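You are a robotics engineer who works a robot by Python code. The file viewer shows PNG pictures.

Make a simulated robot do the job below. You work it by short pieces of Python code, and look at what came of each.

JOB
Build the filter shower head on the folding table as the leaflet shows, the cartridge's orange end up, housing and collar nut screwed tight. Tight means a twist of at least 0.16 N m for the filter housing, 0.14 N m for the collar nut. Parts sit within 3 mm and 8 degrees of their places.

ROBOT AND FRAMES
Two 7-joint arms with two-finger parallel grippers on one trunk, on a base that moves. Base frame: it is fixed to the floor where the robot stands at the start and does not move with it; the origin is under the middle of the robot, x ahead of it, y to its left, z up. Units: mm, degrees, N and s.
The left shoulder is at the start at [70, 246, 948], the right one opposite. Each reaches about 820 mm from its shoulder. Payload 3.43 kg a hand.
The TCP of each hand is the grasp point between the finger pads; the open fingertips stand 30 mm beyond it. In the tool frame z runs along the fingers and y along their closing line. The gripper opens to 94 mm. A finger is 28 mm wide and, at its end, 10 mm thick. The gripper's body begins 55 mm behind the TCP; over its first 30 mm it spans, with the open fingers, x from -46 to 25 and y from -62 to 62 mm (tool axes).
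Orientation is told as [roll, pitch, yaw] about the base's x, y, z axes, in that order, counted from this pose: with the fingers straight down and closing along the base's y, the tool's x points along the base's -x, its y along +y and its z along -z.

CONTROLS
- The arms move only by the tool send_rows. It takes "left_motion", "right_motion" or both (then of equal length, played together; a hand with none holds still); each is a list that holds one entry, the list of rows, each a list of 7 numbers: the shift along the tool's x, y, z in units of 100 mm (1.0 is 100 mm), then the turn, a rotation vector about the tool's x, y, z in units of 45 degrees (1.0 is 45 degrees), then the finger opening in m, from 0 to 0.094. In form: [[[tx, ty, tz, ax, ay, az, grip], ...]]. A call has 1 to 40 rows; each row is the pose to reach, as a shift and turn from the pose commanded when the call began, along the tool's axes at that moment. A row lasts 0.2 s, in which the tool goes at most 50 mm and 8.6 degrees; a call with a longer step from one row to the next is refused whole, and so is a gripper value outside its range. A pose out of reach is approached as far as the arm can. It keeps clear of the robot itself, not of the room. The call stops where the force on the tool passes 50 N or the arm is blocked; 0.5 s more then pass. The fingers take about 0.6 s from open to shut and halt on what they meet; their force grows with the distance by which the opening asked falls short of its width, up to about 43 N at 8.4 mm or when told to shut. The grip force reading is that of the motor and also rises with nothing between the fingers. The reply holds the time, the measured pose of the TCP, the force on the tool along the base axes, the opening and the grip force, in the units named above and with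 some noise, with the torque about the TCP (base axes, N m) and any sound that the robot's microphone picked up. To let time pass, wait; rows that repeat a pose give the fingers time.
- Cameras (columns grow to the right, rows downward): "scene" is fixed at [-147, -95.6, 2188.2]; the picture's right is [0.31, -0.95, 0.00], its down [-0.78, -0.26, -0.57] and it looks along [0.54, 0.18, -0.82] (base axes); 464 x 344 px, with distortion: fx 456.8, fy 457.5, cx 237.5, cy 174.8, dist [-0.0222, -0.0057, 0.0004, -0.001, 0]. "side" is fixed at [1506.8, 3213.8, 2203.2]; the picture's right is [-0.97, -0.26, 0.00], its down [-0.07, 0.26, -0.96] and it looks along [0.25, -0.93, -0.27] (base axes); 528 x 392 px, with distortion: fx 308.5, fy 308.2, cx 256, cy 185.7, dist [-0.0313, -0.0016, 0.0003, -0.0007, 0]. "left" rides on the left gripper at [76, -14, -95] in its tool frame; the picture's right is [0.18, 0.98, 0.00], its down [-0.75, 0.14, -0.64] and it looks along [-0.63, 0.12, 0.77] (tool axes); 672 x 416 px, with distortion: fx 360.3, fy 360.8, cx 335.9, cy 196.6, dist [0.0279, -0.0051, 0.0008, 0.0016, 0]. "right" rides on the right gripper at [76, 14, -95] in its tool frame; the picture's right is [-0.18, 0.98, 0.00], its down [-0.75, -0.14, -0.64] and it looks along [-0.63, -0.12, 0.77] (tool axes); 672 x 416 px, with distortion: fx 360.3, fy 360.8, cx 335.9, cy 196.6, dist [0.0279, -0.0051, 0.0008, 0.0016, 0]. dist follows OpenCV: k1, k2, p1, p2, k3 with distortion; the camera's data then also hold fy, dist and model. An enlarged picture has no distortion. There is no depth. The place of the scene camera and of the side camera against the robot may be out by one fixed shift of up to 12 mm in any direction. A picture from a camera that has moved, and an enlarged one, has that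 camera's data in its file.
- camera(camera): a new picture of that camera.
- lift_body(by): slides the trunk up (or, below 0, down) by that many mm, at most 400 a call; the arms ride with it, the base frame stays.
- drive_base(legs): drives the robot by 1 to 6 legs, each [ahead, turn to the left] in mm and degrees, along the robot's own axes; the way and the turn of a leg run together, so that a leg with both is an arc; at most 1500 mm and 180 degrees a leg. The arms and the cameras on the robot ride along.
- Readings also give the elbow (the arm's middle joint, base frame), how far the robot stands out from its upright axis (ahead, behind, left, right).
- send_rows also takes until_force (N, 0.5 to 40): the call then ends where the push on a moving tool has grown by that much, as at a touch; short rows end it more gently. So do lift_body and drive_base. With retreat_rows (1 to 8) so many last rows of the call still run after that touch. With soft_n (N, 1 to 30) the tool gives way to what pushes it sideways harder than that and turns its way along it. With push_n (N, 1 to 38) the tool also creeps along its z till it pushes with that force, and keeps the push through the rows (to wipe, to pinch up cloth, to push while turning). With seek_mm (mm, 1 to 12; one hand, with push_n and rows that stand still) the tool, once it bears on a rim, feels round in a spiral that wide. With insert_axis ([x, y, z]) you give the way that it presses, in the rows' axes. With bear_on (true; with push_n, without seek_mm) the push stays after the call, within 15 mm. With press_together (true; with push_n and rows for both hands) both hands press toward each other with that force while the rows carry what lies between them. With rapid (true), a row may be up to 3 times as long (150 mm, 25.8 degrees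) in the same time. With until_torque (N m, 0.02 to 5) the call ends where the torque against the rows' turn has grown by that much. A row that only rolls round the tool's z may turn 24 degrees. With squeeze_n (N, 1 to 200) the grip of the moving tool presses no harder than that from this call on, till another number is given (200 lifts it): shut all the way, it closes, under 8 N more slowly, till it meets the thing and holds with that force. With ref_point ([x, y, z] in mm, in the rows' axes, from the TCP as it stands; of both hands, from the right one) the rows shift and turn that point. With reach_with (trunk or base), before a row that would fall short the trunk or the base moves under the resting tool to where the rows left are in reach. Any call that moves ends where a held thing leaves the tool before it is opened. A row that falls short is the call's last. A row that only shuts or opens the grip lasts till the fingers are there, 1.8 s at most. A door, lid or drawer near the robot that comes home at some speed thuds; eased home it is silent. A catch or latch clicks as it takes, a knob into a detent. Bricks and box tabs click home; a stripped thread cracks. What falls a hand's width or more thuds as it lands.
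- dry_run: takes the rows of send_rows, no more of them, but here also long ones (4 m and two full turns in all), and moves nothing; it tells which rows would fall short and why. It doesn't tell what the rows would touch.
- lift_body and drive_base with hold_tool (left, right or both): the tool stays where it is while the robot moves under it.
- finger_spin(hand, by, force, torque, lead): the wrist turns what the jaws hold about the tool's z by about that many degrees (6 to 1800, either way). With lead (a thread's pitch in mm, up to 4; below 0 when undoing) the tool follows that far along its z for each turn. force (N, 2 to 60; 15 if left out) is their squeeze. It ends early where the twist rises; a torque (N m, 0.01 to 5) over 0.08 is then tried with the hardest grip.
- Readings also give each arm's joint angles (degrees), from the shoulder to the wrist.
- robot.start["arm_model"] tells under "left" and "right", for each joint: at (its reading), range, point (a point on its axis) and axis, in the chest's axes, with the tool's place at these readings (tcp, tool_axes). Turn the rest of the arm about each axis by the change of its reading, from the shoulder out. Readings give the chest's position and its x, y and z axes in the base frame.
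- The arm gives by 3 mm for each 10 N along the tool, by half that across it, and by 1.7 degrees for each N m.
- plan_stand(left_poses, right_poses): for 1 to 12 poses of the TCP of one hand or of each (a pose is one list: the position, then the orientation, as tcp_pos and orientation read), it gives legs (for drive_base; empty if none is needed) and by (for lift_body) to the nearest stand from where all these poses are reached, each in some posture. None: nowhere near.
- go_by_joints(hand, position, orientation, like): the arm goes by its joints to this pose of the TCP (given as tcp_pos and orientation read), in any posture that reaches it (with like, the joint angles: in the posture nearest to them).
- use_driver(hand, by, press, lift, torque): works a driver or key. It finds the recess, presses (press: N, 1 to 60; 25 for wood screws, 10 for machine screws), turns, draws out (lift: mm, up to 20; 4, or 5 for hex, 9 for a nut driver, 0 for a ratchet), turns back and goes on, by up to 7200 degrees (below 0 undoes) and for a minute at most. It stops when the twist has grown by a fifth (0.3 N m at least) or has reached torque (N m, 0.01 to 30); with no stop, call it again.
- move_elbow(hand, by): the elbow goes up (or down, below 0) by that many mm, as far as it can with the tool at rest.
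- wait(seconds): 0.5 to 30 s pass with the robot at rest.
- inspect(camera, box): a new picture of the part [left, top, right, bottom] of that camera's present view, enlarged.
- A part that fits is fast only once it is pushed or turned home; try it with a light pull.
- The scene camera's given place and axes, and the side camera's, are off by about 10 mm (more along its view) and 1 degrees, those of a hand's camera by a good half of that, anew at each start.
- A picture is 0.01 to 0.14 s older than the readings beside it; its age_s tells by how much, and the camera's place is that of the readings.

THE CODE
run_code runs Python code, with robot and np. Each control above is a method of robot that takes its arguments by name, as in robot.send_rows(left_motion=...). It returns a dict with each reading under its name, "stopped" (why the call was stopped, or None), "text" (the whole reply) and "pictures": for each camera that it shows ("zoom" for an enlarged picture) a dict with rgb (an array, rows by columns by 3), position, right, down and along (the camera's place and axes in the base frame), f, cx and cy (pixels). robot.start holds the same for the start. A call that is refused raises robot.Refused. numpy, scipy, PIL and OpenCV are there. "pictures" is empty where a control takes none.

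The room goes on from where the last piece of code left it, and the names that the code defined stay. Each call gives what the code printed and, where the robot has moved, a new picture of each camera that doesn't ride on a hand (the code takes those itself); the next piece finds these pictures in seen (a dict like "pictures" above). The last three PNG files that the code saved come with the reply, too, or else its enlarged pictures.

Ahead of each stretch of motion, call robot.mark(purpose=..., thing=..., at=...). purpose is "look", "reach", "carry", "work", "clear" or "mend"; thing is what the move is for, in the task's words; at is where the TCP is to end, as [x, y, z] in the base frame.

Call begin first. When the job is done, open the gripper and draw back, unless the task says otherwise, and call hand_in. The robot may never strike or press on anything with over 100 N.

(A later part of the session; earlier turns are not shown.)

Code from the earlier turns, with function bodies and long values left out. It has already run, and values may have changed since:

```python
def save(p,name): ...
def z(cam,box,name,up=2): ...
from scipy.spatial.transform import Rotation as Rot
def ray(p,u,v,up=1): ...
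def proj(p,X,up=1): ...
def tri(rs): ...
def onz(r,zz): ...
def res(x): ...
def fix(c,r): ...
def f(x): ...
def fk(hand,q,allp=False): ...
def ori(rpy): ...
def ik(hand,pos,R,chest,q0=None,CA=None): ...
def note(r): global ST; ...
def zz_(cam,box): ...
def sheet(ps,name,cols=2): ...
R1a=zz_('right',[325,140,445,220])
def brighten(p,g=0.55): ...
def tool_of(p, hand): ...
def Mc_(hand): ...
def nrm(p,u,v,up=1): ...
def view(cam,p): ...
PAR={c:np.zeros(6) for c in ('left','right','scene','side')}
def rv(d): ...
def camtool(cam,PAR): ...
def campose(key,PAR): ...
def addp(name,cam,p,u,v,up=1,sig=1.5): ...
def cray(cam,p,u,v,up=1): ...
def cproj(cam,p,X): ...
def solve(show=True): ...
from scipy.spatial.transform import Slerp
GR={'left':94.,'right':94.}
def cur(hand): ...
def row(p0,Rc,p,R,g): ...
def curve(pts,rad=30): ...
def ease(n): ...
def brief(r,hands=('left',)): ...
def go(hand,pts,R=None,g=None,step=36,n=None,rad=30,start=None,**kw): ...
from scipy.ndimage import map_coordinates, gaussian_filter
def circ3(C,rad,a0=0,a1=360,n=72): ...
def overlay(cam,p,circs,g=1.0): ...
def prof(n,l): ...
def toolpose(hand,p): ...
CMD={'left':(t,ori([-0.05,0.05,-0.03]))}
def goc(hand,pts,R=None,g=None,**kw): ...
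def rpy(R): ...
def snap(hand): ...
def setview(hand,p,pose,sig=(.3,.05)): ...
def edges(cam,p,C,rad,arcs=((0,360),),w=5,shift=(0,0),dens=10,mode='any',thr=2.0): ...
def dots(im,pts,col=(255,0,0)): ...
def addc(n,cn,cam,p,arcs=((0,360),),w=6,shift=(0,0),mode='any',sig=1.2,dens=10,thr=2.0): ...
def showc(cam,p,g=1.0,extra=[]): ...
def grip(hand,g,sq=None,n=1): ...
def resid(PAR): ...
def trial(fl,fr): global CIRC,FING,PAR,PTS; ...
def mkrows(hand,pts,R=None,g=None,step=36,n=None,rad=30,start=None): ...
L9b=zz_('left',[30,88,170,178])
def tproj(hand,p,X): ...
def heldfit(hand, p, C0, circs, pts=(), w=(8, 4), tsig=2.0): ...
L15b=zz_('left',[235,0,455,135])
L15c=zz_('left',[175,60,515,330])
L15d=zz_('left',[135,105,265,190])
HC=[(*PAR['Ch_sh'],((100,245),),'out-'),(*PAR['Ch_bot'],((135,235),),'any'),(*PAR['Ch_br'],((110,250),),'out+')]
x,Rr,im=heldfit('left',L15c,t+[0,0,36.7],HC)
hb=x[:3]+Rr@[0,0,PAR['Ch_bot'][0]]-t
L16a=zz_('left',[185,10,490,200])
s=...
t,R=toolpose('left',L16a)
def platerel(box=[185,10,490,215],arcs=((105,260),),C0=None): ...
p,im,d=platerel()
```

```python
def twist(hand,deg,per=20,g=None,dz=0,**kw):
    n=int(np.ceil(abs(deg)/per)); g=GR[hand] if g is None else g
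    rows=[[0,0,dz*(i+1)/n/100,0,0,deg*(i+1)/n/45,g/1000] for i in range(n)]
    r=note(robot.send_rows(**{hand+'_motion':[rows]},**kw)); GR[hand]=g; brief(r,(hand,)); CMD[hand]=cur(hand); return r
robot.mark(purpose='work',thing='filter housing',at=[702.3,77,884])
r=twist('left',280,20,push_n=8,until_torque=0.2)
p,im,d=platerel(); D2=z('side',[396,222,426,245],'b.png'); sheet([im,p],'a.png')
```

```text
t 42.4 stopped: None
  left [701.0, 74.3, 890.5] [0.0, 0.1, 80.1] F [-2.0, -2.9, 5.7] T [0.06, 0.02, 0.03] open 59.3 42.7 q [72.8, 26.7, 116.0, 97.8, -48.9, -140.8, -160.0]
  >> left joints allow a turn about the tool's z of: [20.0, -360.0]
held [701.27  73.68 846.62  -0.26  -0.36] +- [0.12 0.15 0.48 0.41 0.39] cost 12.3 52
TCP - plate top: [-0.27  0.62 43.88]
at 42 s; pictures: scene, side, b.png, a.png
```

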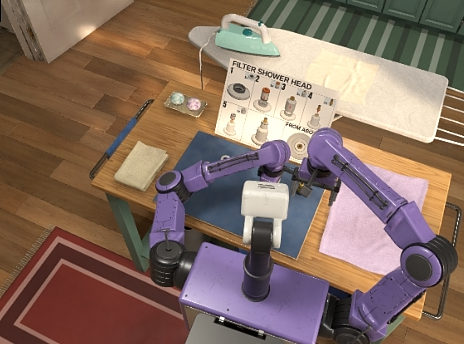

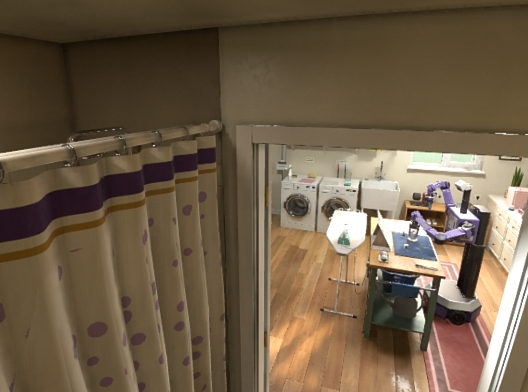

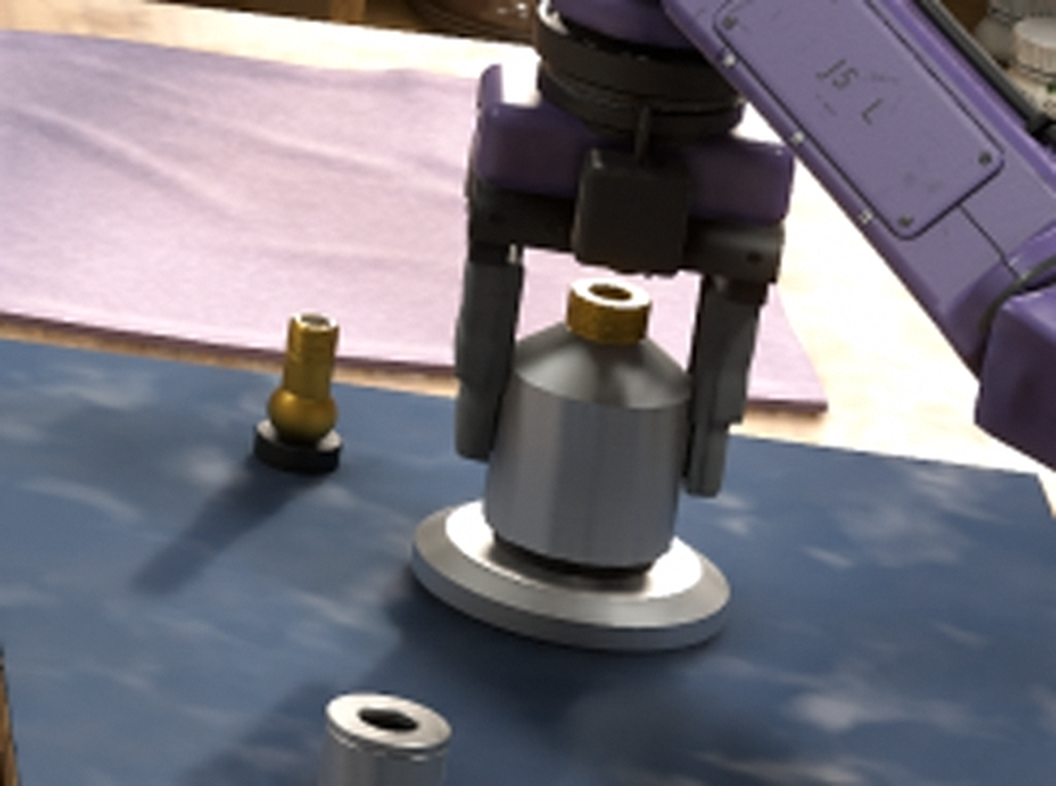

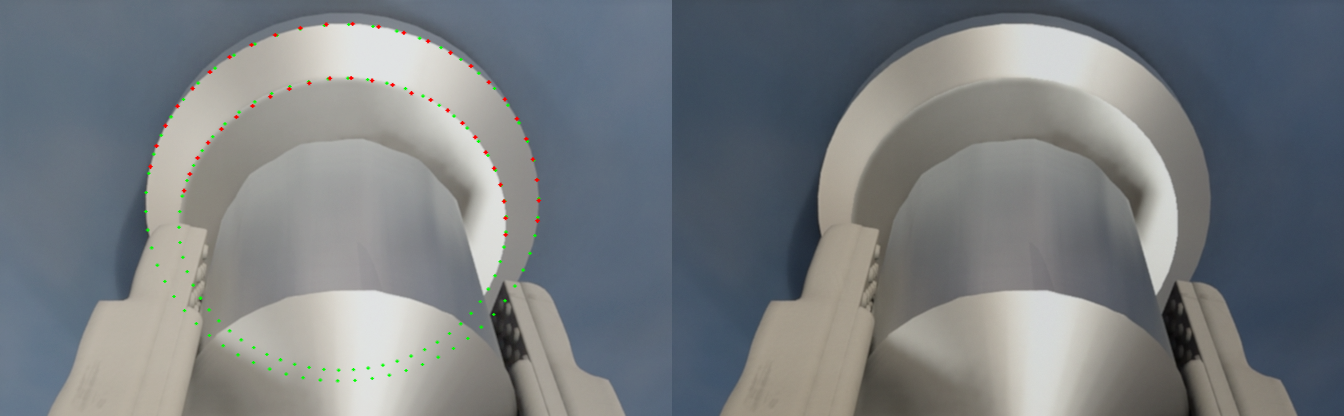

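```python
print(ST['left_elbow'])
def rewind(hand,deg,g,up=0,per=23.5):
    n=int(np.ceil(abs(deg)/per))
    rows=[[0,0,0,0,0,0,g/1000]]+([[0,0,-up/100,0,0,-8/45,g/1000]] if up else [])
    a0=8 if up else 0; n=int(np.ceil((deg-a0)/per))
    rows+=[[0,0,-up/100,0,0,-(a0+(deg-a0)*(i+1)/n)/45,g/1000] for i in range(n)]
    r=note(robot.send_rows(**{hand+'_motion':[rows]},squeeze_n=200)); GR[hand]=g; brief(r,(hand,)); CMD[hand]=cur(hand); print('elbow',r[hand+'_elbow']); return r
def housrel(dz0=36.6):
    p=zz_('left',[175,60,515,330]); t,R=cur('left'); setview('left',p,(t,R)); yw=rpy(R)[2]
    sh=lambda a,b:((a+yw,b+yw),)
    x,Rr,im=heldfit('left',p,t+[0,0,dz0],[(*PAR['Ch_sh'],sh(100,255),'out-'),(*PAR['Ch_bot'],sh(135,235),'any'),(*PAR['Ch_br'],sh(110,250),'out+')],w=(12,6,4),tsig=.4)
    print('housing top - TCP',x[:3]-t); return p,im,x[:3]-t
r=rewind('left',320,73,1.5)
p,im,d=platerel(); p2,im2,dh=housrel(); sheet([im,im2],'a.png')
```

```text
[546.1, 351.6, 971.7]
t 47.3 stopped: None
  left [702.9, 75.5, 890.0] [-0.2, 0.0, 40.3] F [-0.7, -0.2, 0.0] T [-0.01, 0.02, -0.03] open 73.3 0.0 q [125.1, 22.5, 54.4, 97.9, -35.5, -80.9, 122.5]
  >> left joints allow a turn about the tool's z of: [340.0, -100.0]
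elbow [516.6, 332.7, 1184.5]
held [700.89  73.87 846.77  -0.11  -0.01] +- [0.1  0.11 0.42 0.28 0.27] cost 1.4 49
TCP - plate top: [ 2.01  1.63 43.23]
held [701.21  74.82 927.3   -0.42  -0.01] +- [0.15 0.21 0.29 0.16 0.15] cost 11.5 61
housing top - TCP [-1.69 -0.68 37.3 ]
at 47 s; pictures: scene, side, a.png
```

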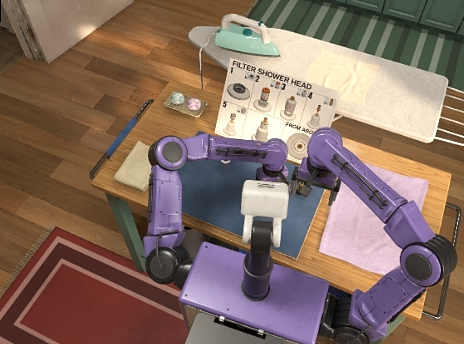

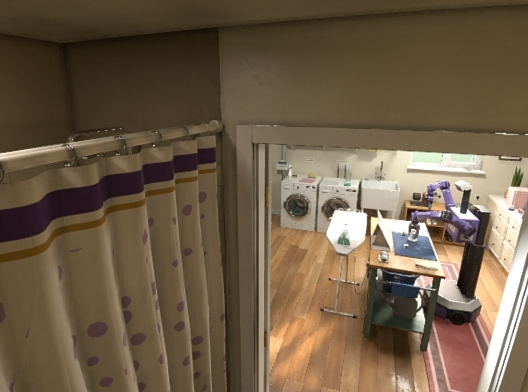

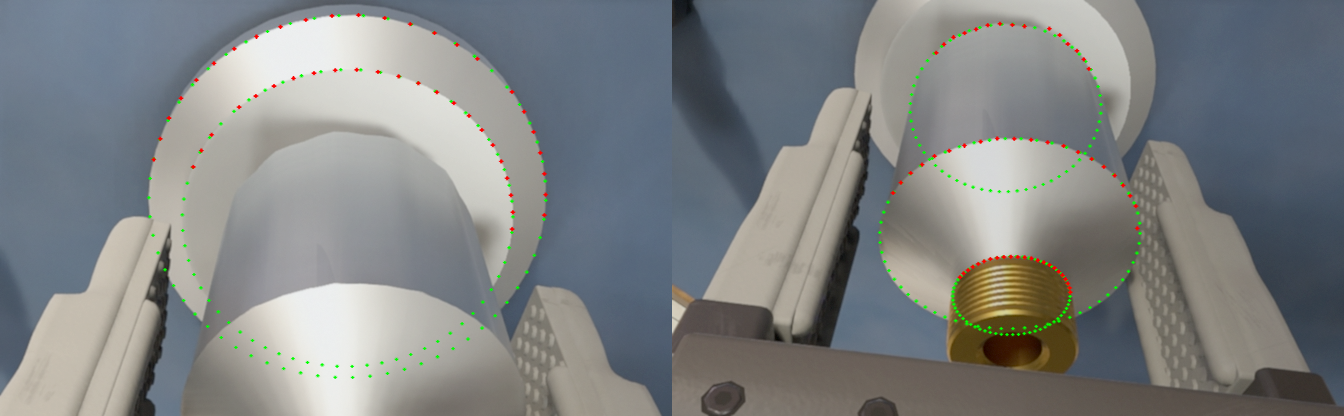

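```python
def regrip(hand,shift,sq=40,g1=None,level=True):
    p0,Rc=cur(hand); R=Rc; rw=row(p0,Rc,p0+np.array(shift),R,GR[hand]-4 if g1 is None else g1)
    r=note(robot.send_rows(**{hand+'_motion':[[rw,rw[:6]+[0.0]]]},squeeze_n=sq)); GR[hand]=0; brief(r,(hand,)); CMD[hand]=cur(hand); return r
r=regrip('left',[-1.8,-1.1,0.3])
r=twist('left',280,20,push_n=10,until_torque=0.2)
p,im,d=platerel(); D2=z('side',[396,222,426,245],'b.png'); sheet([im,p],'a.png')
```

```text
t 48.4 stopped: None
  left [701.2, 75.4, 889.8] [-0.2, 0.1, 40.2] F [0.7, 1.2, -0.4] T [0.01, -0.01, -0.02] open 58.8 42.7 q [125.3, 22.4, 54.4, 98.2, -35.6, -80.6, 122.5]
  >> left joints allow a turn about the tool's z of: [350.0, -90.0]
t 51.8 stopped: None
  left [701.5, 73.7, 886.8] [-0.3, 0.1, 120.2] F [2.4, 2.7, 7.8] T [0.05, 0.11, 0.03] open 58.8 42.4 q [93.4, 31.2, 91.4, 98.1, -49.7, -113.3, -135.5]
  >> left joints allow a turn about the tool's z of: [60.0, -360.0]
held [702.4   75.18 842.05   0.03  -0.22] +- [0.18 0.19 0.62 0.3  0.38] cost 12.0 20
TCP - plate top: [-0.9  -1.48 44.75]
at 52 s; pictures: scene, side, b.png, a.png
```

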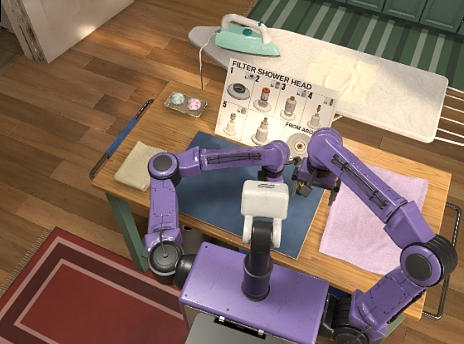

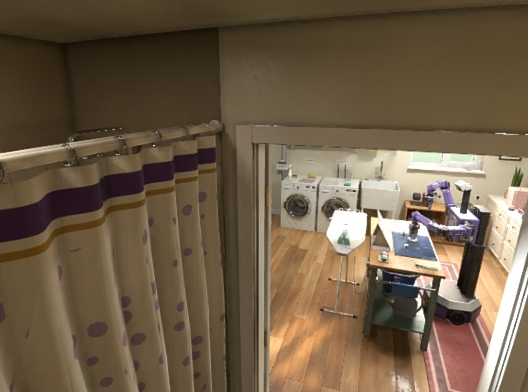

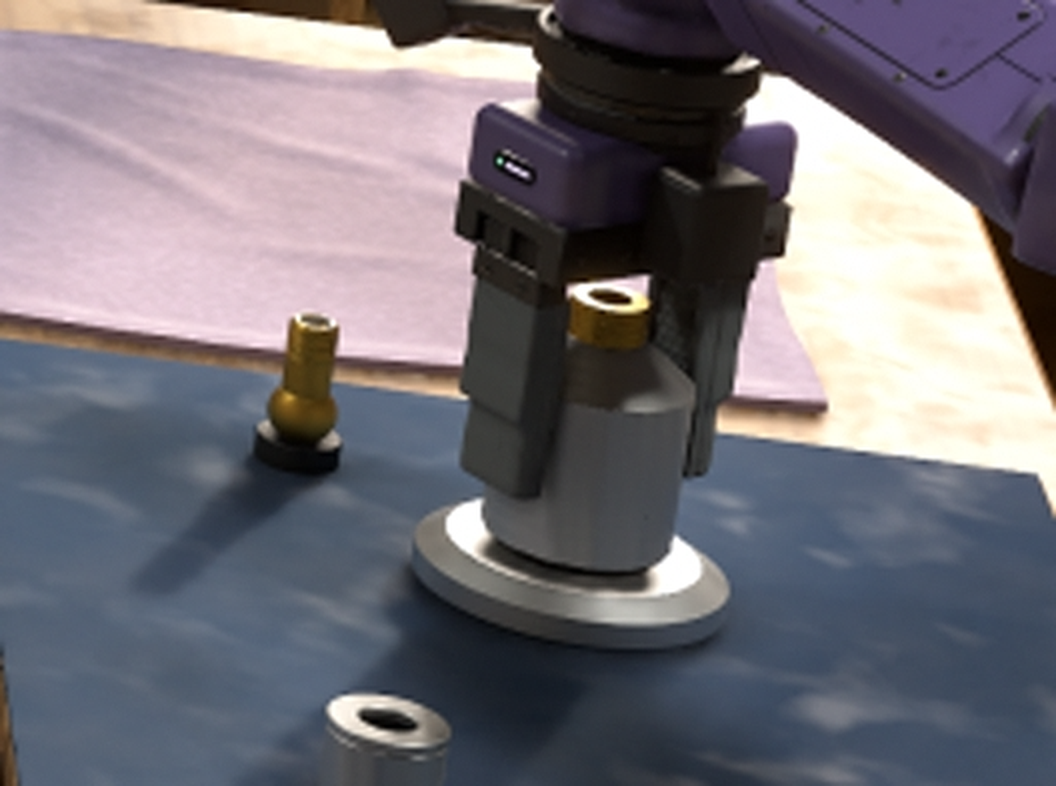

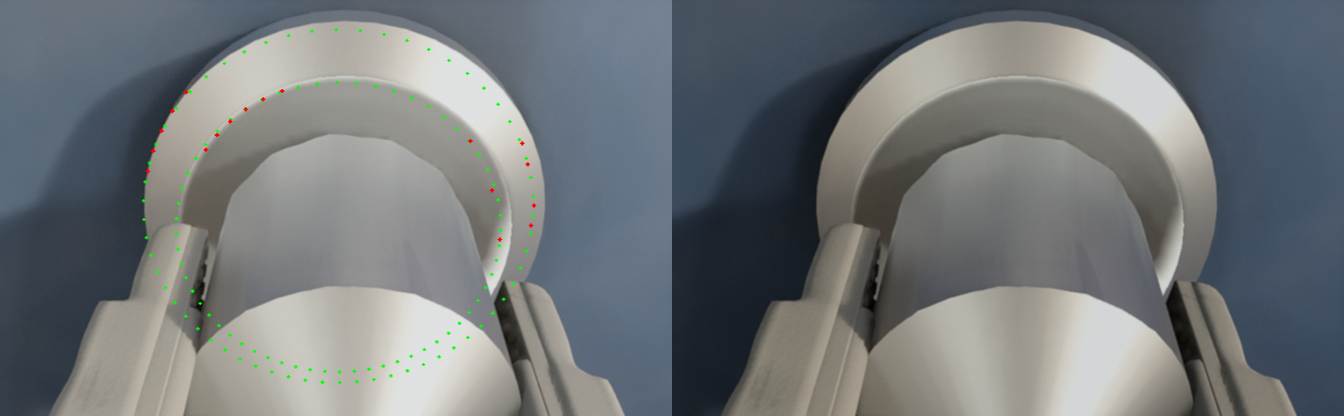

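```python
def platerel(box=[185,10,490,215],arcs=((105,260),),off=(0,0)):
    p=zz_('left',box); t,R=cur('left'); setview('left',p,(t,R)); yw=rpy(R)[2]
    arcs=tuple((a+yw,b+yw) for a,b in arcs)
    x,Rr,im=heldfit('left',p,np.r_[t[:2]+off,846.3],[(*PAR['Cp_flat'],arcs,'any'),(*PAR['Cp_rim'],arcs,'out-')],w=(14,7,4),tsig=.3)
    print('TCP - plate top:',t-x[:3]); return p,im,t-x[:3]
p,im0,d=platerel()
r=rewind('left',290,73,3)
p,im,d=platerel(); p2,im2,dh=housrel(); print('housing top over neck',d[2]+dh[2])
sh=(dh[:2]-d[:2])/2
if np.linalg.norm(dh[:2]+d[:2])<1.8 and np.linalg.norm(sh)<4:
    r=regrip('left',[sh[0],sh[1],0])
    r=twist('left',290,18,push_n=12,until_torque=0.2)
    p,im3,d=platerel(); D2=z('side',[396,222,426,245],'b.png'); sheet([im0,im,im2,im3],'a.png')
else: sheet([im0,im,im2],'a.png')
```

```text
held [702.66  72.33 846.64  -0.25  -1.3 ] +- [0.17 0.14 0.51 0.41 0.54] cost 26.8 50
TCP - plate top: [-1.16  1.37 40.16]
t 56.1 stopped: None
  left [702.5, 73.6, 886.7] [0.0, -0.1, 50.3] F [0.7, -0.3, 0.4] T [0.01, 0.0, 0.0] open 73.1 0.1 q [139.9, 7.0, 34.5, 98.1, -15.8, -63.9, 112.5]
  >> left joints allow a turn about the tool's z of: [350.0, -80.0]
elbow [487.3, 265.0, 1243.6]
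held [701.04  72.18 847.21  -0.14  -0.1 ] +- [0.1  0.13 0.41 0.3  0.28] cost 9.1 51
TCP - plate top: [ 1.46  1.42 39.49]
held [701.5   72.88 925.44  -0.25   0.11] +- [0.13 0.23 0.29 0.16 0.14] cost 9.0 59
housing top - TCP [-1.   -0.72 38.74]
housing top over neck 78.22720127500156
t 57.2 stopped: None
  left [700.3, 73.7, 885.4] [0.0, -0.1, 50.3] F [0.2, -0.6, 0.9] T [-0.02, 0.06, 0.02] open 59.3 42.9 q [140.2, 6.9, 34.5, 98.4, -15.7, -63.7, 112.7]
  >> left joints allow a turn about the tool's z of: [360.0, -80.0]
t 61.2 stopped: None
  left [699.5, 72.4, 883.4] [-0.1, -0.3, 120.1] F [1.7, -0.5, 10.2] T [0.08, 0.16, 0.04] open 59.0 42.7 q [103.1, 30.2, 79.4, 98.0, -47.5, -102.3, -141.6]
  >> left joints allow a turn about the tool's z of: [60.0, -350.0]
held [700.67  71.14 847.06  -0.2   -1.01] +- [0.18 0.14 0.49 0.36 0.55] cost 26.0 50
TCP - plate top: [-1.17  1.26 36.34]
at 61 s; pictures: scene, side, b.png, a.png
```

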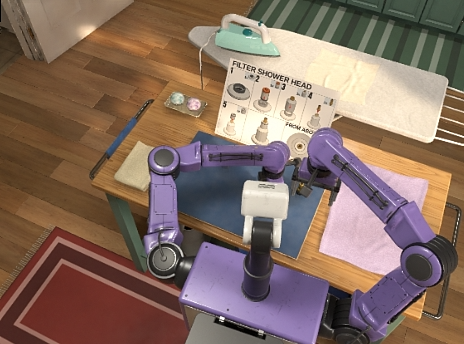

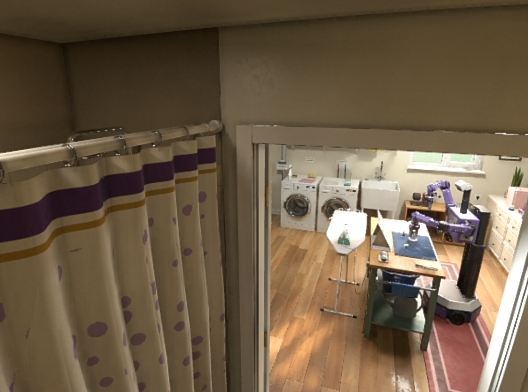

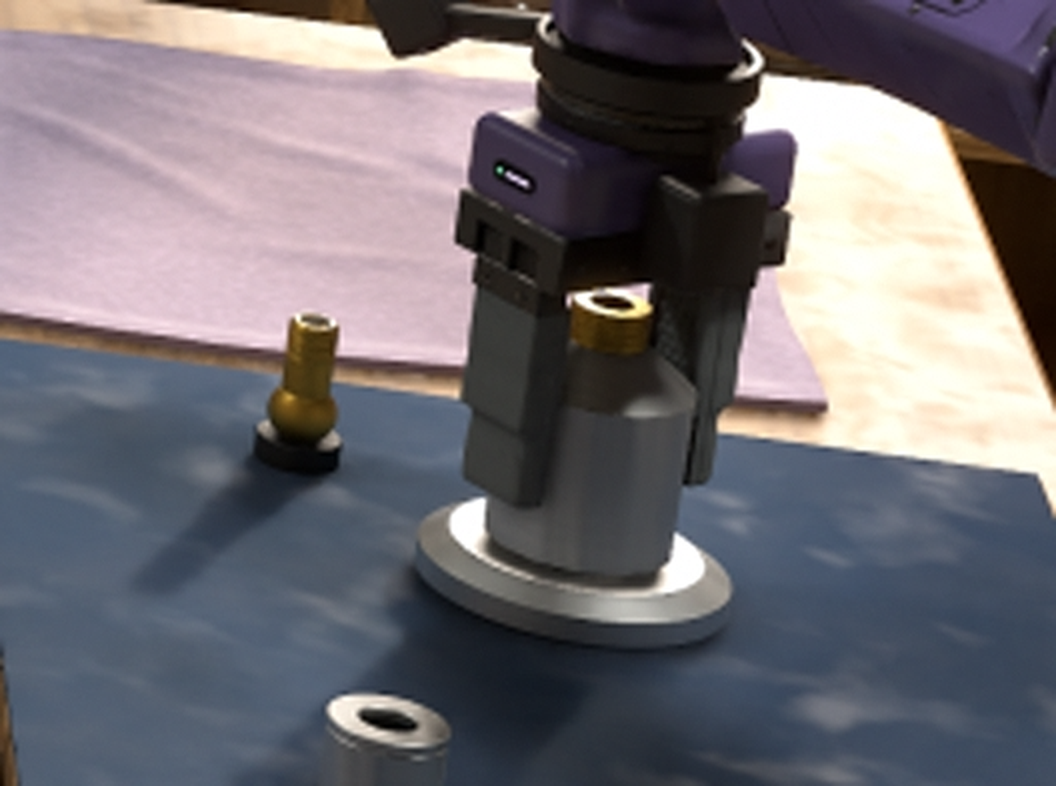

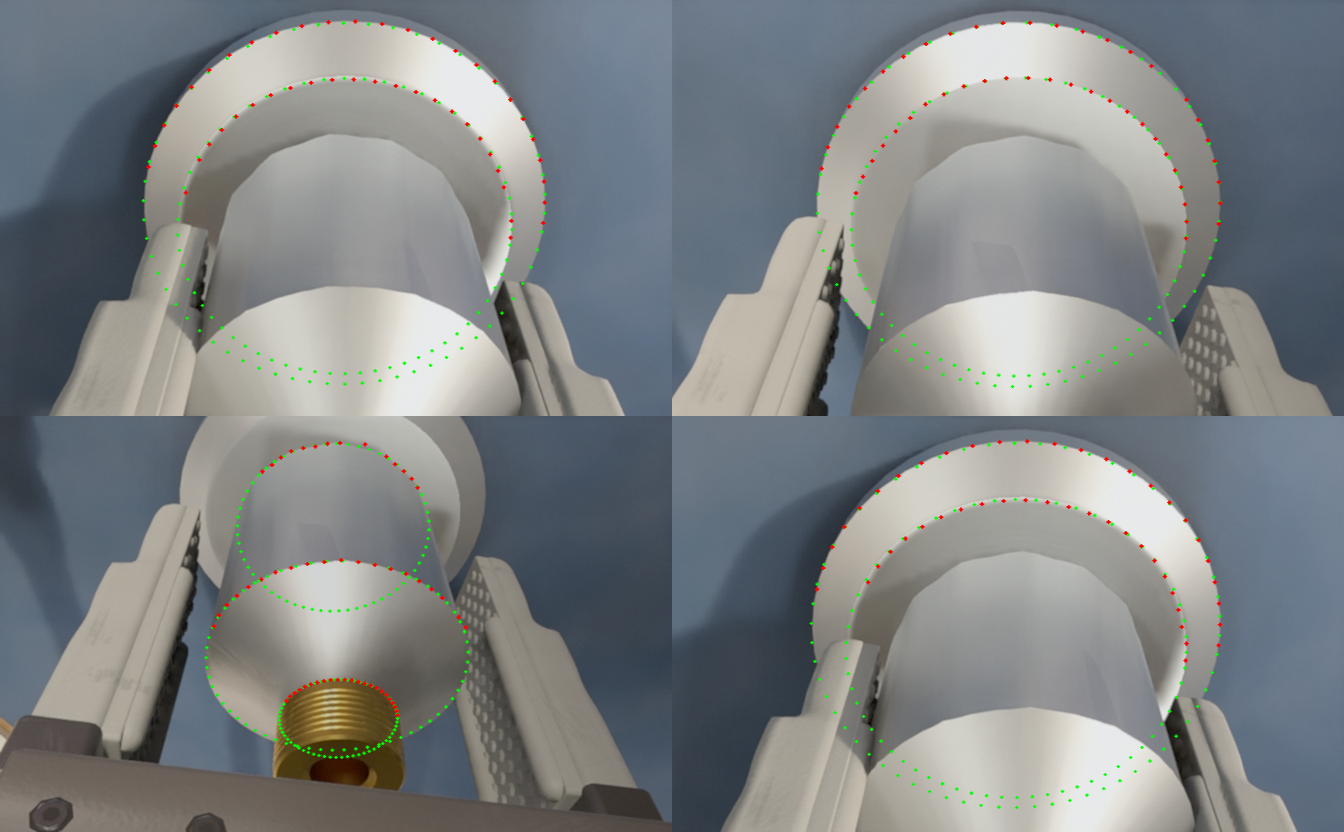

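```python
r=rewind('left',280,73,4.5)
p,im,d=platerel(); p2,im2,dh=housrel(38); print('housing top over neck',d[2]+dh[2])
sh=(dh[:2]-d[:2])/2
def twistl(hand,angs,**kw):
    rows=[[0,0,0,0,0,float(a)/45,GR[hand]/1000] for a in angs]
    r=note(robot.send_rows(**{hand+'_motion':[rows]},**kw)); brief(r,(hand,)); CMD[hand]=cur(hand); return r
if np.linalg.norm(dh[:2]+d[:2])<1.8 and np.linalg.norm(sh)<4:
    r=regrip('left',[sh[0],sh[1],0])
    angs=np.cumsum([8]+[14]*9+[12,10,8,6,5]+[4]*25)
    r=twistl('left',angs,push_n=12,until_torque=0.13)
    p,im3,d=platerel(); D2=z('side',[396,222,426,245],'b.png'); sheet([im,im2,im3],'a.png')
else: sheet([im,im2],'a.png')
```

```text
t 65.7 stopped: None
  left [700.1, 73.1, 881.3] [-0.2, 0.0, 40.7] F [0.4, -0.1, -0.1] T [0.03, -0.01, -0.01] open 73.2 0.1 q [145.9, -3.9, 25.1, 98.6, 1.1, -57.7, 88.4]
  >> left joints allow a turn about the tool's z of: [340.0, -60.0]
elbow [464.5, 213.6, 1257.2]
held [699.54  71.54 845.93  -0.17  -0.03] +- [0.1  0.12 0.4  0.3  0.27] cost 9.6 50
TCP - plate top: [ 0.56  1.56 35.37]
held [700.03  72.26 921.67  -0.24   0.09] +- [0.16 0.2  0.28 0.15 0.14] cost 8.4 62
housing top - TCP [-0.07 -0.84 40.37]
housing top over neck 75.73703348173137
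t 66.7 stopped: None
  left [700.3, 72.6, 881.4] [0.1, 0.0, 40.3] F [1.7, 0.3, 0.0] T [-0.01, 0.02, -0.01] open 58.9 43.2 q [145.8, -3.9, 25.2, 98.4, 1.2, -58.0, 88.3]
  >> left joints allow a turn about the tool's z of: [340.0, -60.0]
t 72.9 stopped: stopped in row 28 (left hand): the torque grew by the amount asked; the commanded pose is now the measured one
  left [701.8, 72.5, 881.7] [0.0, 0.1, 178.9] F [-0.3, -0.6, 2.1] T [-0.01, 0.06, -0.08] open 58.9 43.4 q [117.5, 25.7, 62.1, 98.2, -41.6, -86.5, -93.0]
  >> left joints allow a turn about the tool's z of: [120.0, -250.0]
  >> stopped in row 28 (left hand): the torque grew by the amount asked; the commanded pose is now the measured one
held [703.8   73.05 848.17  -0.01  -0.14] +- [0.12 0.09 0.39 0.24 0.33] cost 11.7 50
TCP - plate top: [-2.   -0.55 33.53]
at 73 s; pictures: scene, side, b.png, a.png
```

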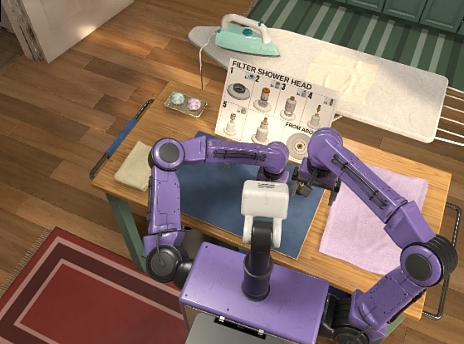

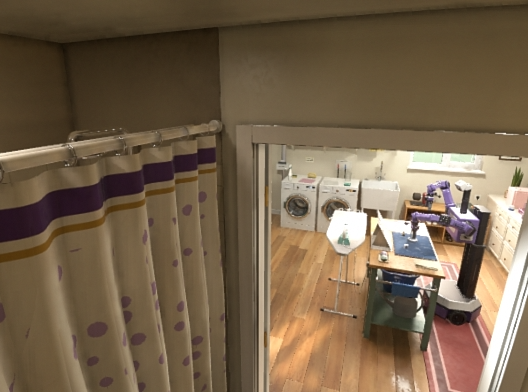

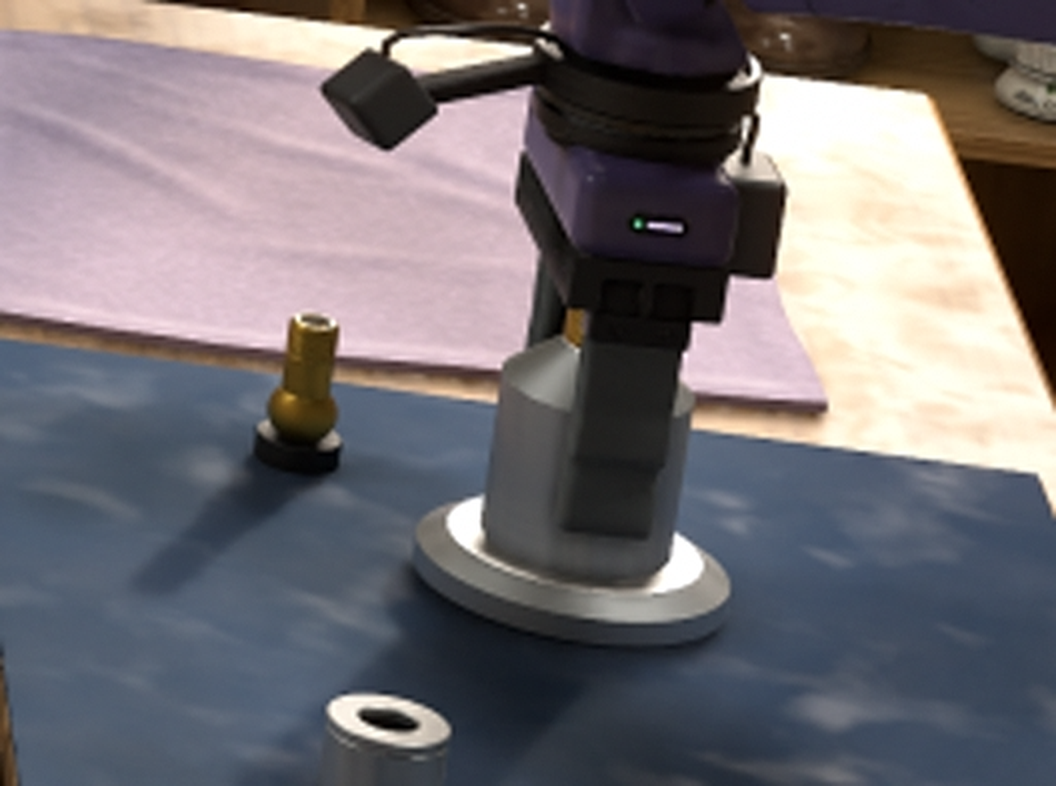

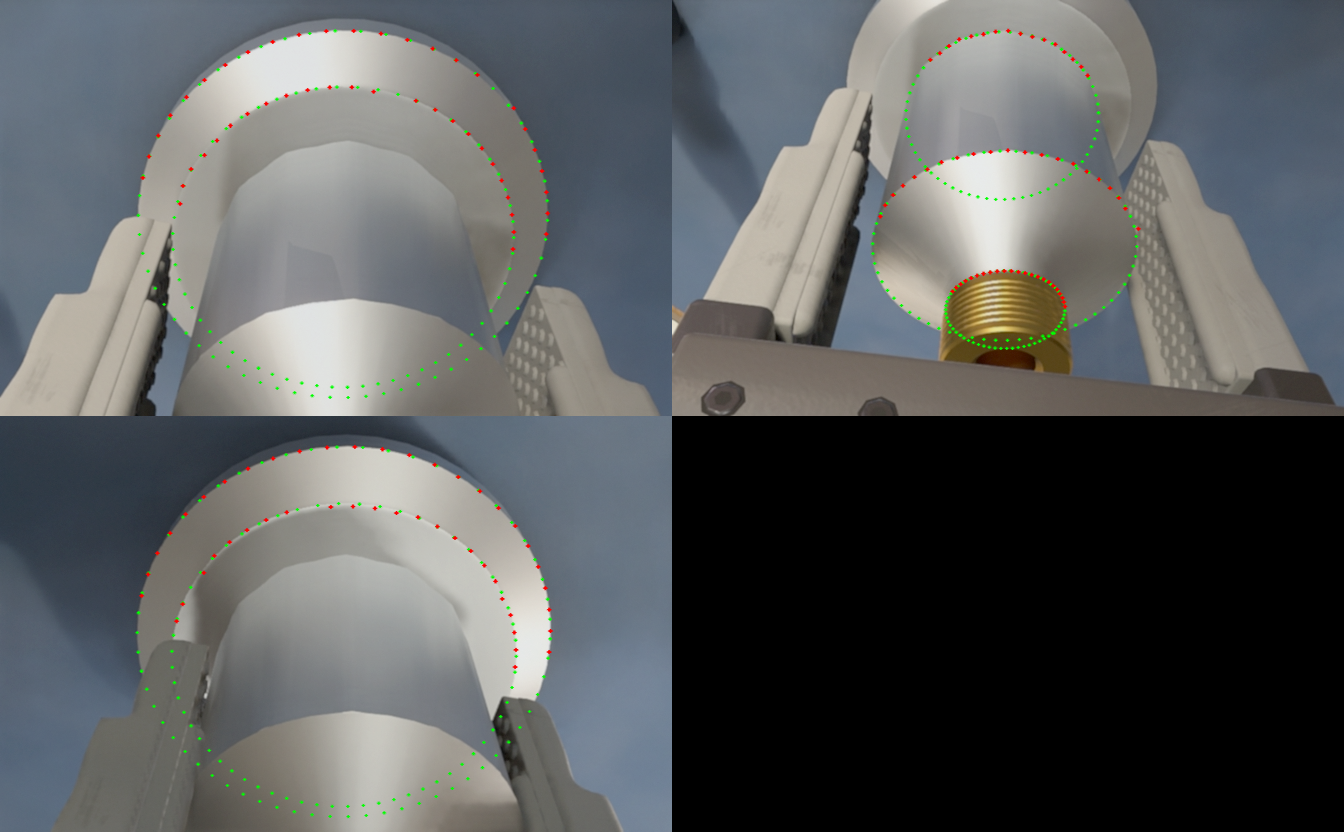

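```python
r=twistl('left',[0,0,1,2,3,4,4],push_n=16,until_torque=0.38)
```

```text
t 75.3 stopped: None
  left [701.8, 72.5, 881.6] [0.1, 0.2, 175.7] F [-0.5, 2.2, 15.4] T [0.12, 0.15, 0.17] open 58.9 42.6 q [117.0, 25.7, 62.5, 97.9, -41.8, -86.8, -96.0]
  >> left joints allow a turn about the tool's z of: [120.0, -250.0]
at 75 s; pictures: scene, side
```

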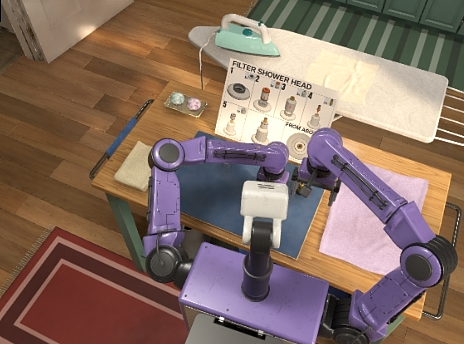

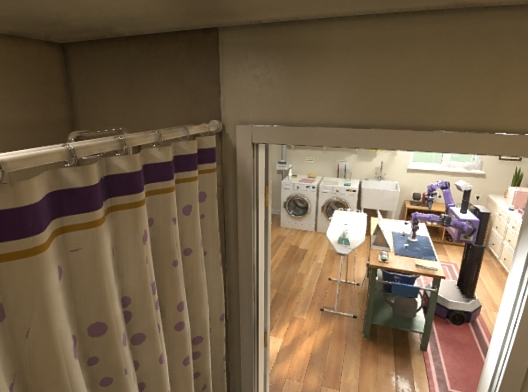

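```python
PA=zz_('left',[185,10,490,215])
r=twistl('left',[1,2,3,4,5,5],push_n=16,until_torque=0.2)
def tq(n=4,hand='left'):
    T=[];F=[]
    for i in range(n):
        r=note(robot.wait(seconds=0.5)); T.append(r[hand+'_torque']); F.append(r[hand+'_wrist_force'])
    print('Tz',np.array(T)[:,2],'mean T',np.mean(T,0),'F',np.mean(F,0))
tq(2)
PB=zz_('left',[185,10,490,215]); sheet([PA,PB],'a.png')
```

```text
t 76.8 stopped: None
  left [701.8, 72.4, 881.5] [0.0, 0.3, 170.8] F [-0.1, 2.7, 17.3] T [0.11, 0.18, 0.28] open 58.9 42.5 q [116.4, 25.9, 63.2, 97.9, -42.2, -87.4, -100.5]
  >> left joints allow a turn about the tool's z of: [110.0, -260.0]
Tz [0.21 0.21] mean T [0.11 0.21 0.21] F [ 0.5   3.2  17.35]
at 78 s; pictures: scene, side, a.png
```

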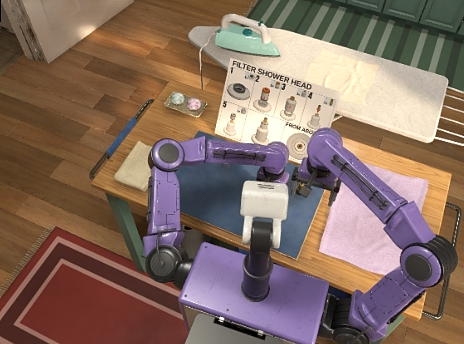

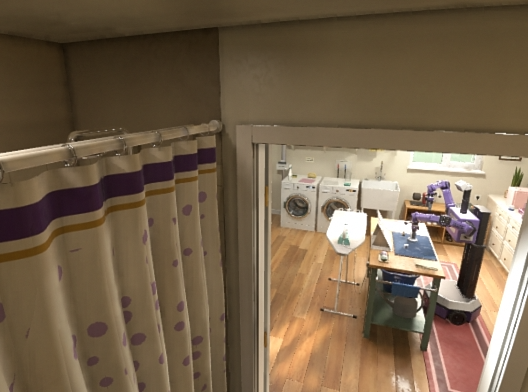

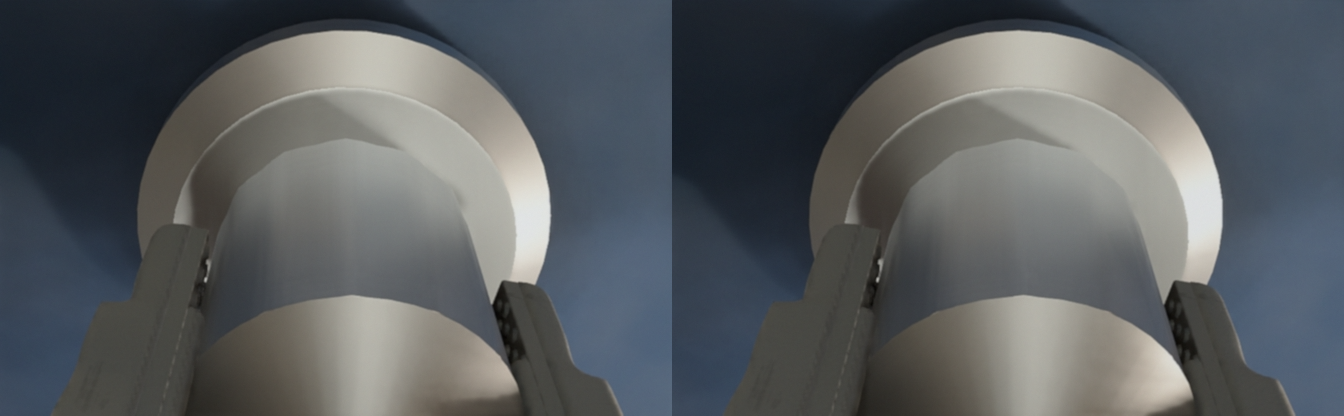

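```python
r=twistl('left',[1,2,3,4,4],push_n=16,until_torque=0.18)
tq(2)
PC=zz_('left',[185,10,490,215])
def facet(p):
    t,R=np.zeros(3),ori([0,0,0]); setview('left',p,(t,R))
    x,Rr,im=heldfit('left',p,np.array([-1.5,-.5,-33.5]),[(*PAR['Cp_rim'],((105,260),),'out-')],w=(14,7,4),tsig=.05)
    e=edges('left',p,x[:3]+[0,0,PAR['Cp_rim'][0]],PAR['Cp_rim'][1],((105,260),),3,dens=.5,mode='out-')
    X=np.array([onz(cray('left',p,u,v),x[2]+PAR['Cp_rim'][0]) for u,v in e])[:,:2]-x[:2]
    a=np.arctan2(X[:,1],X[:,0]); rr=np.linalg.norm(X,axis=1); rr-=gaussian_filter(rr,30)
    sp={n:(rr*np.exp(1j*n*a)).mean() for n in (24,32,36,40,48,64)}
    n=max(sp,key=lambda n:abs(sp[n])); print('facets',n,abs(sp[n]),'phase deg',np.degrees(np.angle(sp[n]))/n)
for p in (PA,PB,PC): facet(p)
```

```text
t 79.4 stopped: None
  left [701.8, 72.2, 881.5] [0.0, 0.2, 166.7] F [0.3, 1.1, 16.8] T [0.04, 0.21, 0.29] open 58.9 43.0 q [115.9, 26.2, 63.9, 97.9, -42.5, -88.0, -104.1]
  >> left joints allow a turn about the tool's z of: [110.0, -260.0]
Tz [0.25 0.22] mean T [0.09 0.2  0.23] F [-0.05  1.95 17.35]
held [ -1.99  -0.57 -33.43  -0.    -0.  ] +- [0.09 0.08 0.43 0.05 0.05] cost 0.4 27
facets 48 0.01950168296233728 phase deg -1.3092029572126467
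held [ -1.95  -0.58 -33.5   -0.     0.  ] +- [0.09 0.08 0.42 0.05 0.05] cost 0.2 27
facets 48 0.01916886290879422 phase deg 3.340899231027811
held [ -1.96  -0.57 -33.42  -0.    -0.  ] +- [0.09 0.08 0.43 0.05 0.05] cost 0.5 27
facets 48 0.020515611088868544 phase deg -0.6084205116823315
at 80 s; pictures: scene, side, 160_zoom.png
```

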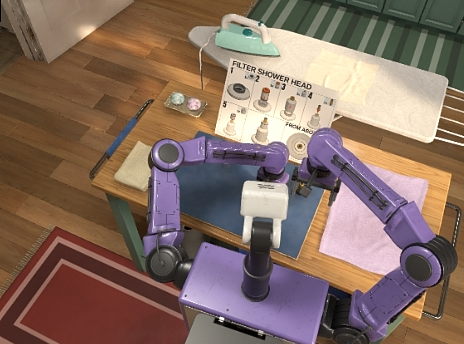

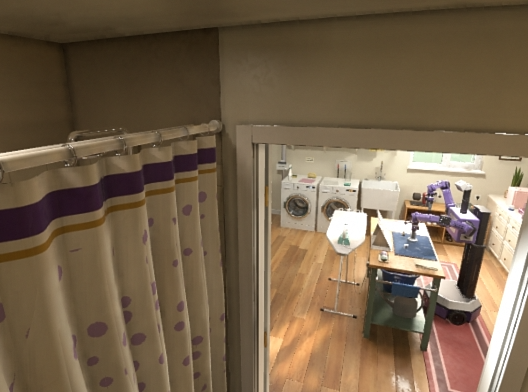

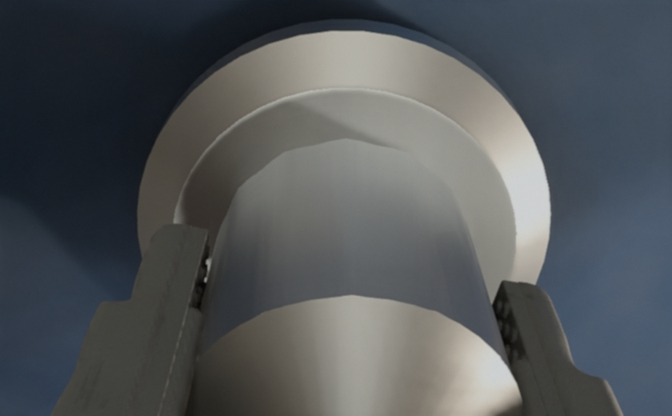

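```python
s=solve(False); print(PAR['Pball'])
ballp=[(0,5.2),(-1.3,8.3),(-14,8.3),(-25,8),(-33,11.5),(-44,14.3),(-54,14.3)]
sheet([overlay('left',L9b,prof('ball',ballp),.7),overlay('left',L15d,prof('ball',ballp),.7),overlay('right',R1a,prof('ball',ballp),.7)],'a.png')
z('scene',[318,88,332,102],'b.png',1)
```

```text
[768.99 -18.43 867.86]
at 80 s; pictures: a.png, b.png
```

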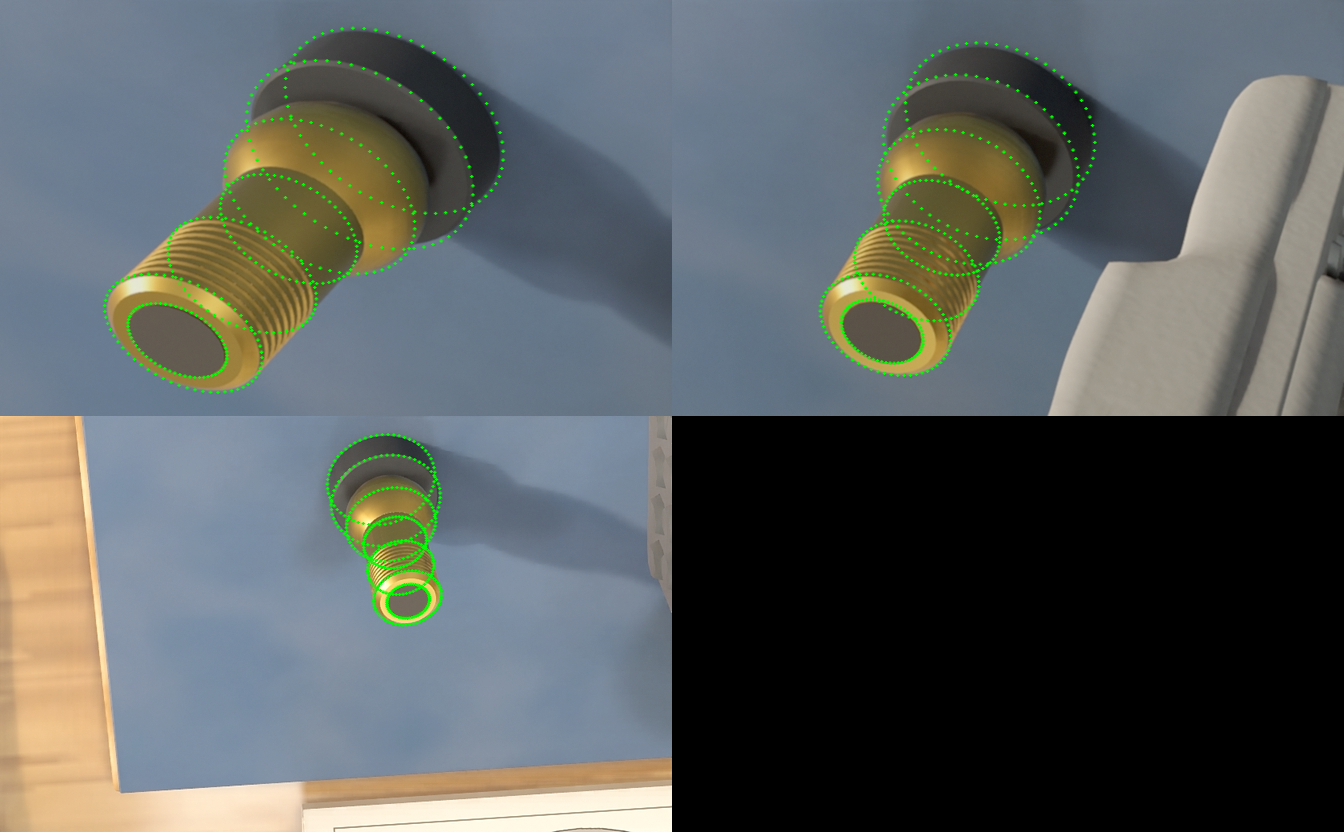

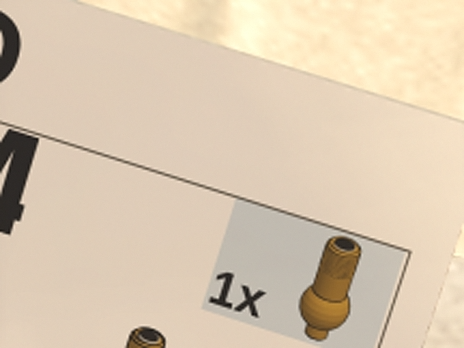

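```python
def goc(hand,pts,R=None,g=None,step=36,n=None,rad=30,gfrom=0.,turn=None,**kw):
    p0,Rc=CMD[hand]
    R=Rc if R is None else (ori(R) if np.ndim(R)==1 else R)
    c,s=curve([p0]+list(pts),rad); ang=np.degrees(Rot.from_matrix(Rc.T@R).magnitude())
    if n is None: n=int(max(2,np.ceil(s[-1]/step/0.72),np.ceil(ang/8.2)+1))
    g0=GR[hand]; g=g0 if g is None else g; sl=Slerp([0,1],Rot.from_matrix([Rc,R])); rows=[]
    wv=np.ones(n); wv[0]=wv[-1]=.5; wv=np.cumsum(wv)/wv.sum(); k=0; ng=max(1,min(int(abs(g-g0)//12),3))
    for i,u in enumerate(ease(n)):
        u=min(u,1); p=np.array([np.interp(u*s[-1],s,c[:,j]) for j in range(3)])
        if u>=gfrom: k+=1
        rows.append(row(p0,Rc,p,sl(min(1,wv[i])).as_matrix(),g if i==n-1 else g0+(g-g0)*min(1,k/ng)))
    r=note(robot.send_rows(**{hand+'_motion':[rows]},**kw)); GR[hand]=g; brief(r,(hand,))
    CMD[hand]=cur(hand) if r['stopped'] else (np.array(pts[-1],float),R)
    return r
robot.mark(purpose='clear',thing='filter housing',at=[702,72,965])
r=note(robot.send_rows(left_motion=[[[0,0,-0.05,0,0,0,0.078]]],squeeze_n=200)); GR['left']=78; brief(r)
p,im,d=platerel(); p2,im2,dh=housrel(40); print('housing top over neck',d[2]+dh[2])
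tc=tool_of(p,'left'); print(tc[0],rpy(tc[1]))
CMD['left']=((cur('left')[0]+tc[0])/2,cur('left')[1])
HOUS=CMD['left'][0]+dh; print('housing top',HOUS)
if r['left_opening']>70:
    robot.mark(purpose='reach',thing='ball joint',at=[769,-18.4,877])
    q=CMD['left'][0]
    goc('left',[[q[0],q[1],978],[769,-18.4,965],[769,-18.4,912]],[0,0,-90],38,rad=28,step=28,gfrom=.55)
    L20=snap('left'); setview('left',L20,CMD['left'],(1,.1)); L20a=zz_('left',[270,50,430,170])
    sheet([im,im2,L20,overlay('left',L20a,prof('ball',ballp),.7)],'a.png')
```

```text
t 81.4 stopped: None
  left [702.4, 72.4, 877.0] [-0.1, 0.2, 166.1] F [0.2, 0.1, 0.4] T [-0.02, 0.02, -0.02] open 77.6 0.0 q [115.8, 26.3, 63.8, 98.2, -42.9, -87.7, -104.7]
  >> left joints allow a turn about the tool's z of: [110.0, -260.0]
held [703.47  72.23 846.18   0.05  -0.21] +- [0.14 0.09 0.43 0.26 0.37] cost 17.5 50
TCP - plate top: [-1.07  0.17 30.82]
held [702.58  72.02 919.89   0.15  -0.22] +- [0.24 0.08 0.27 0.14 0.14] cost 9.3 63
housing top - TCP [ 0.18 -0.38 42.89]
housing top over neck 73.70929217171852
[700.87  71.86 878.37] [  0.08   0.27 166.  ]
housing top [701.82  71.75 920.57]
t 84.7 stopped: None
  left [768.8, -18.8, 912.2] [0.0, 0.1, -89.8] F [0.0, 0.1, 0.0] T [0.01, -0.02, -0.03] open 38.4 0.1 q [124.5, -5.1, 44.6, 65.2, -10.8, -84.2, -20.0]
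  >> left joints allow a turn about the tool's z of: [200.0, -100.0]
cam says [766.72 -19.42 912.6 ] [ -0.13   0.21 -89.82]
at 85 s; pictures: scene, side, a.png
```

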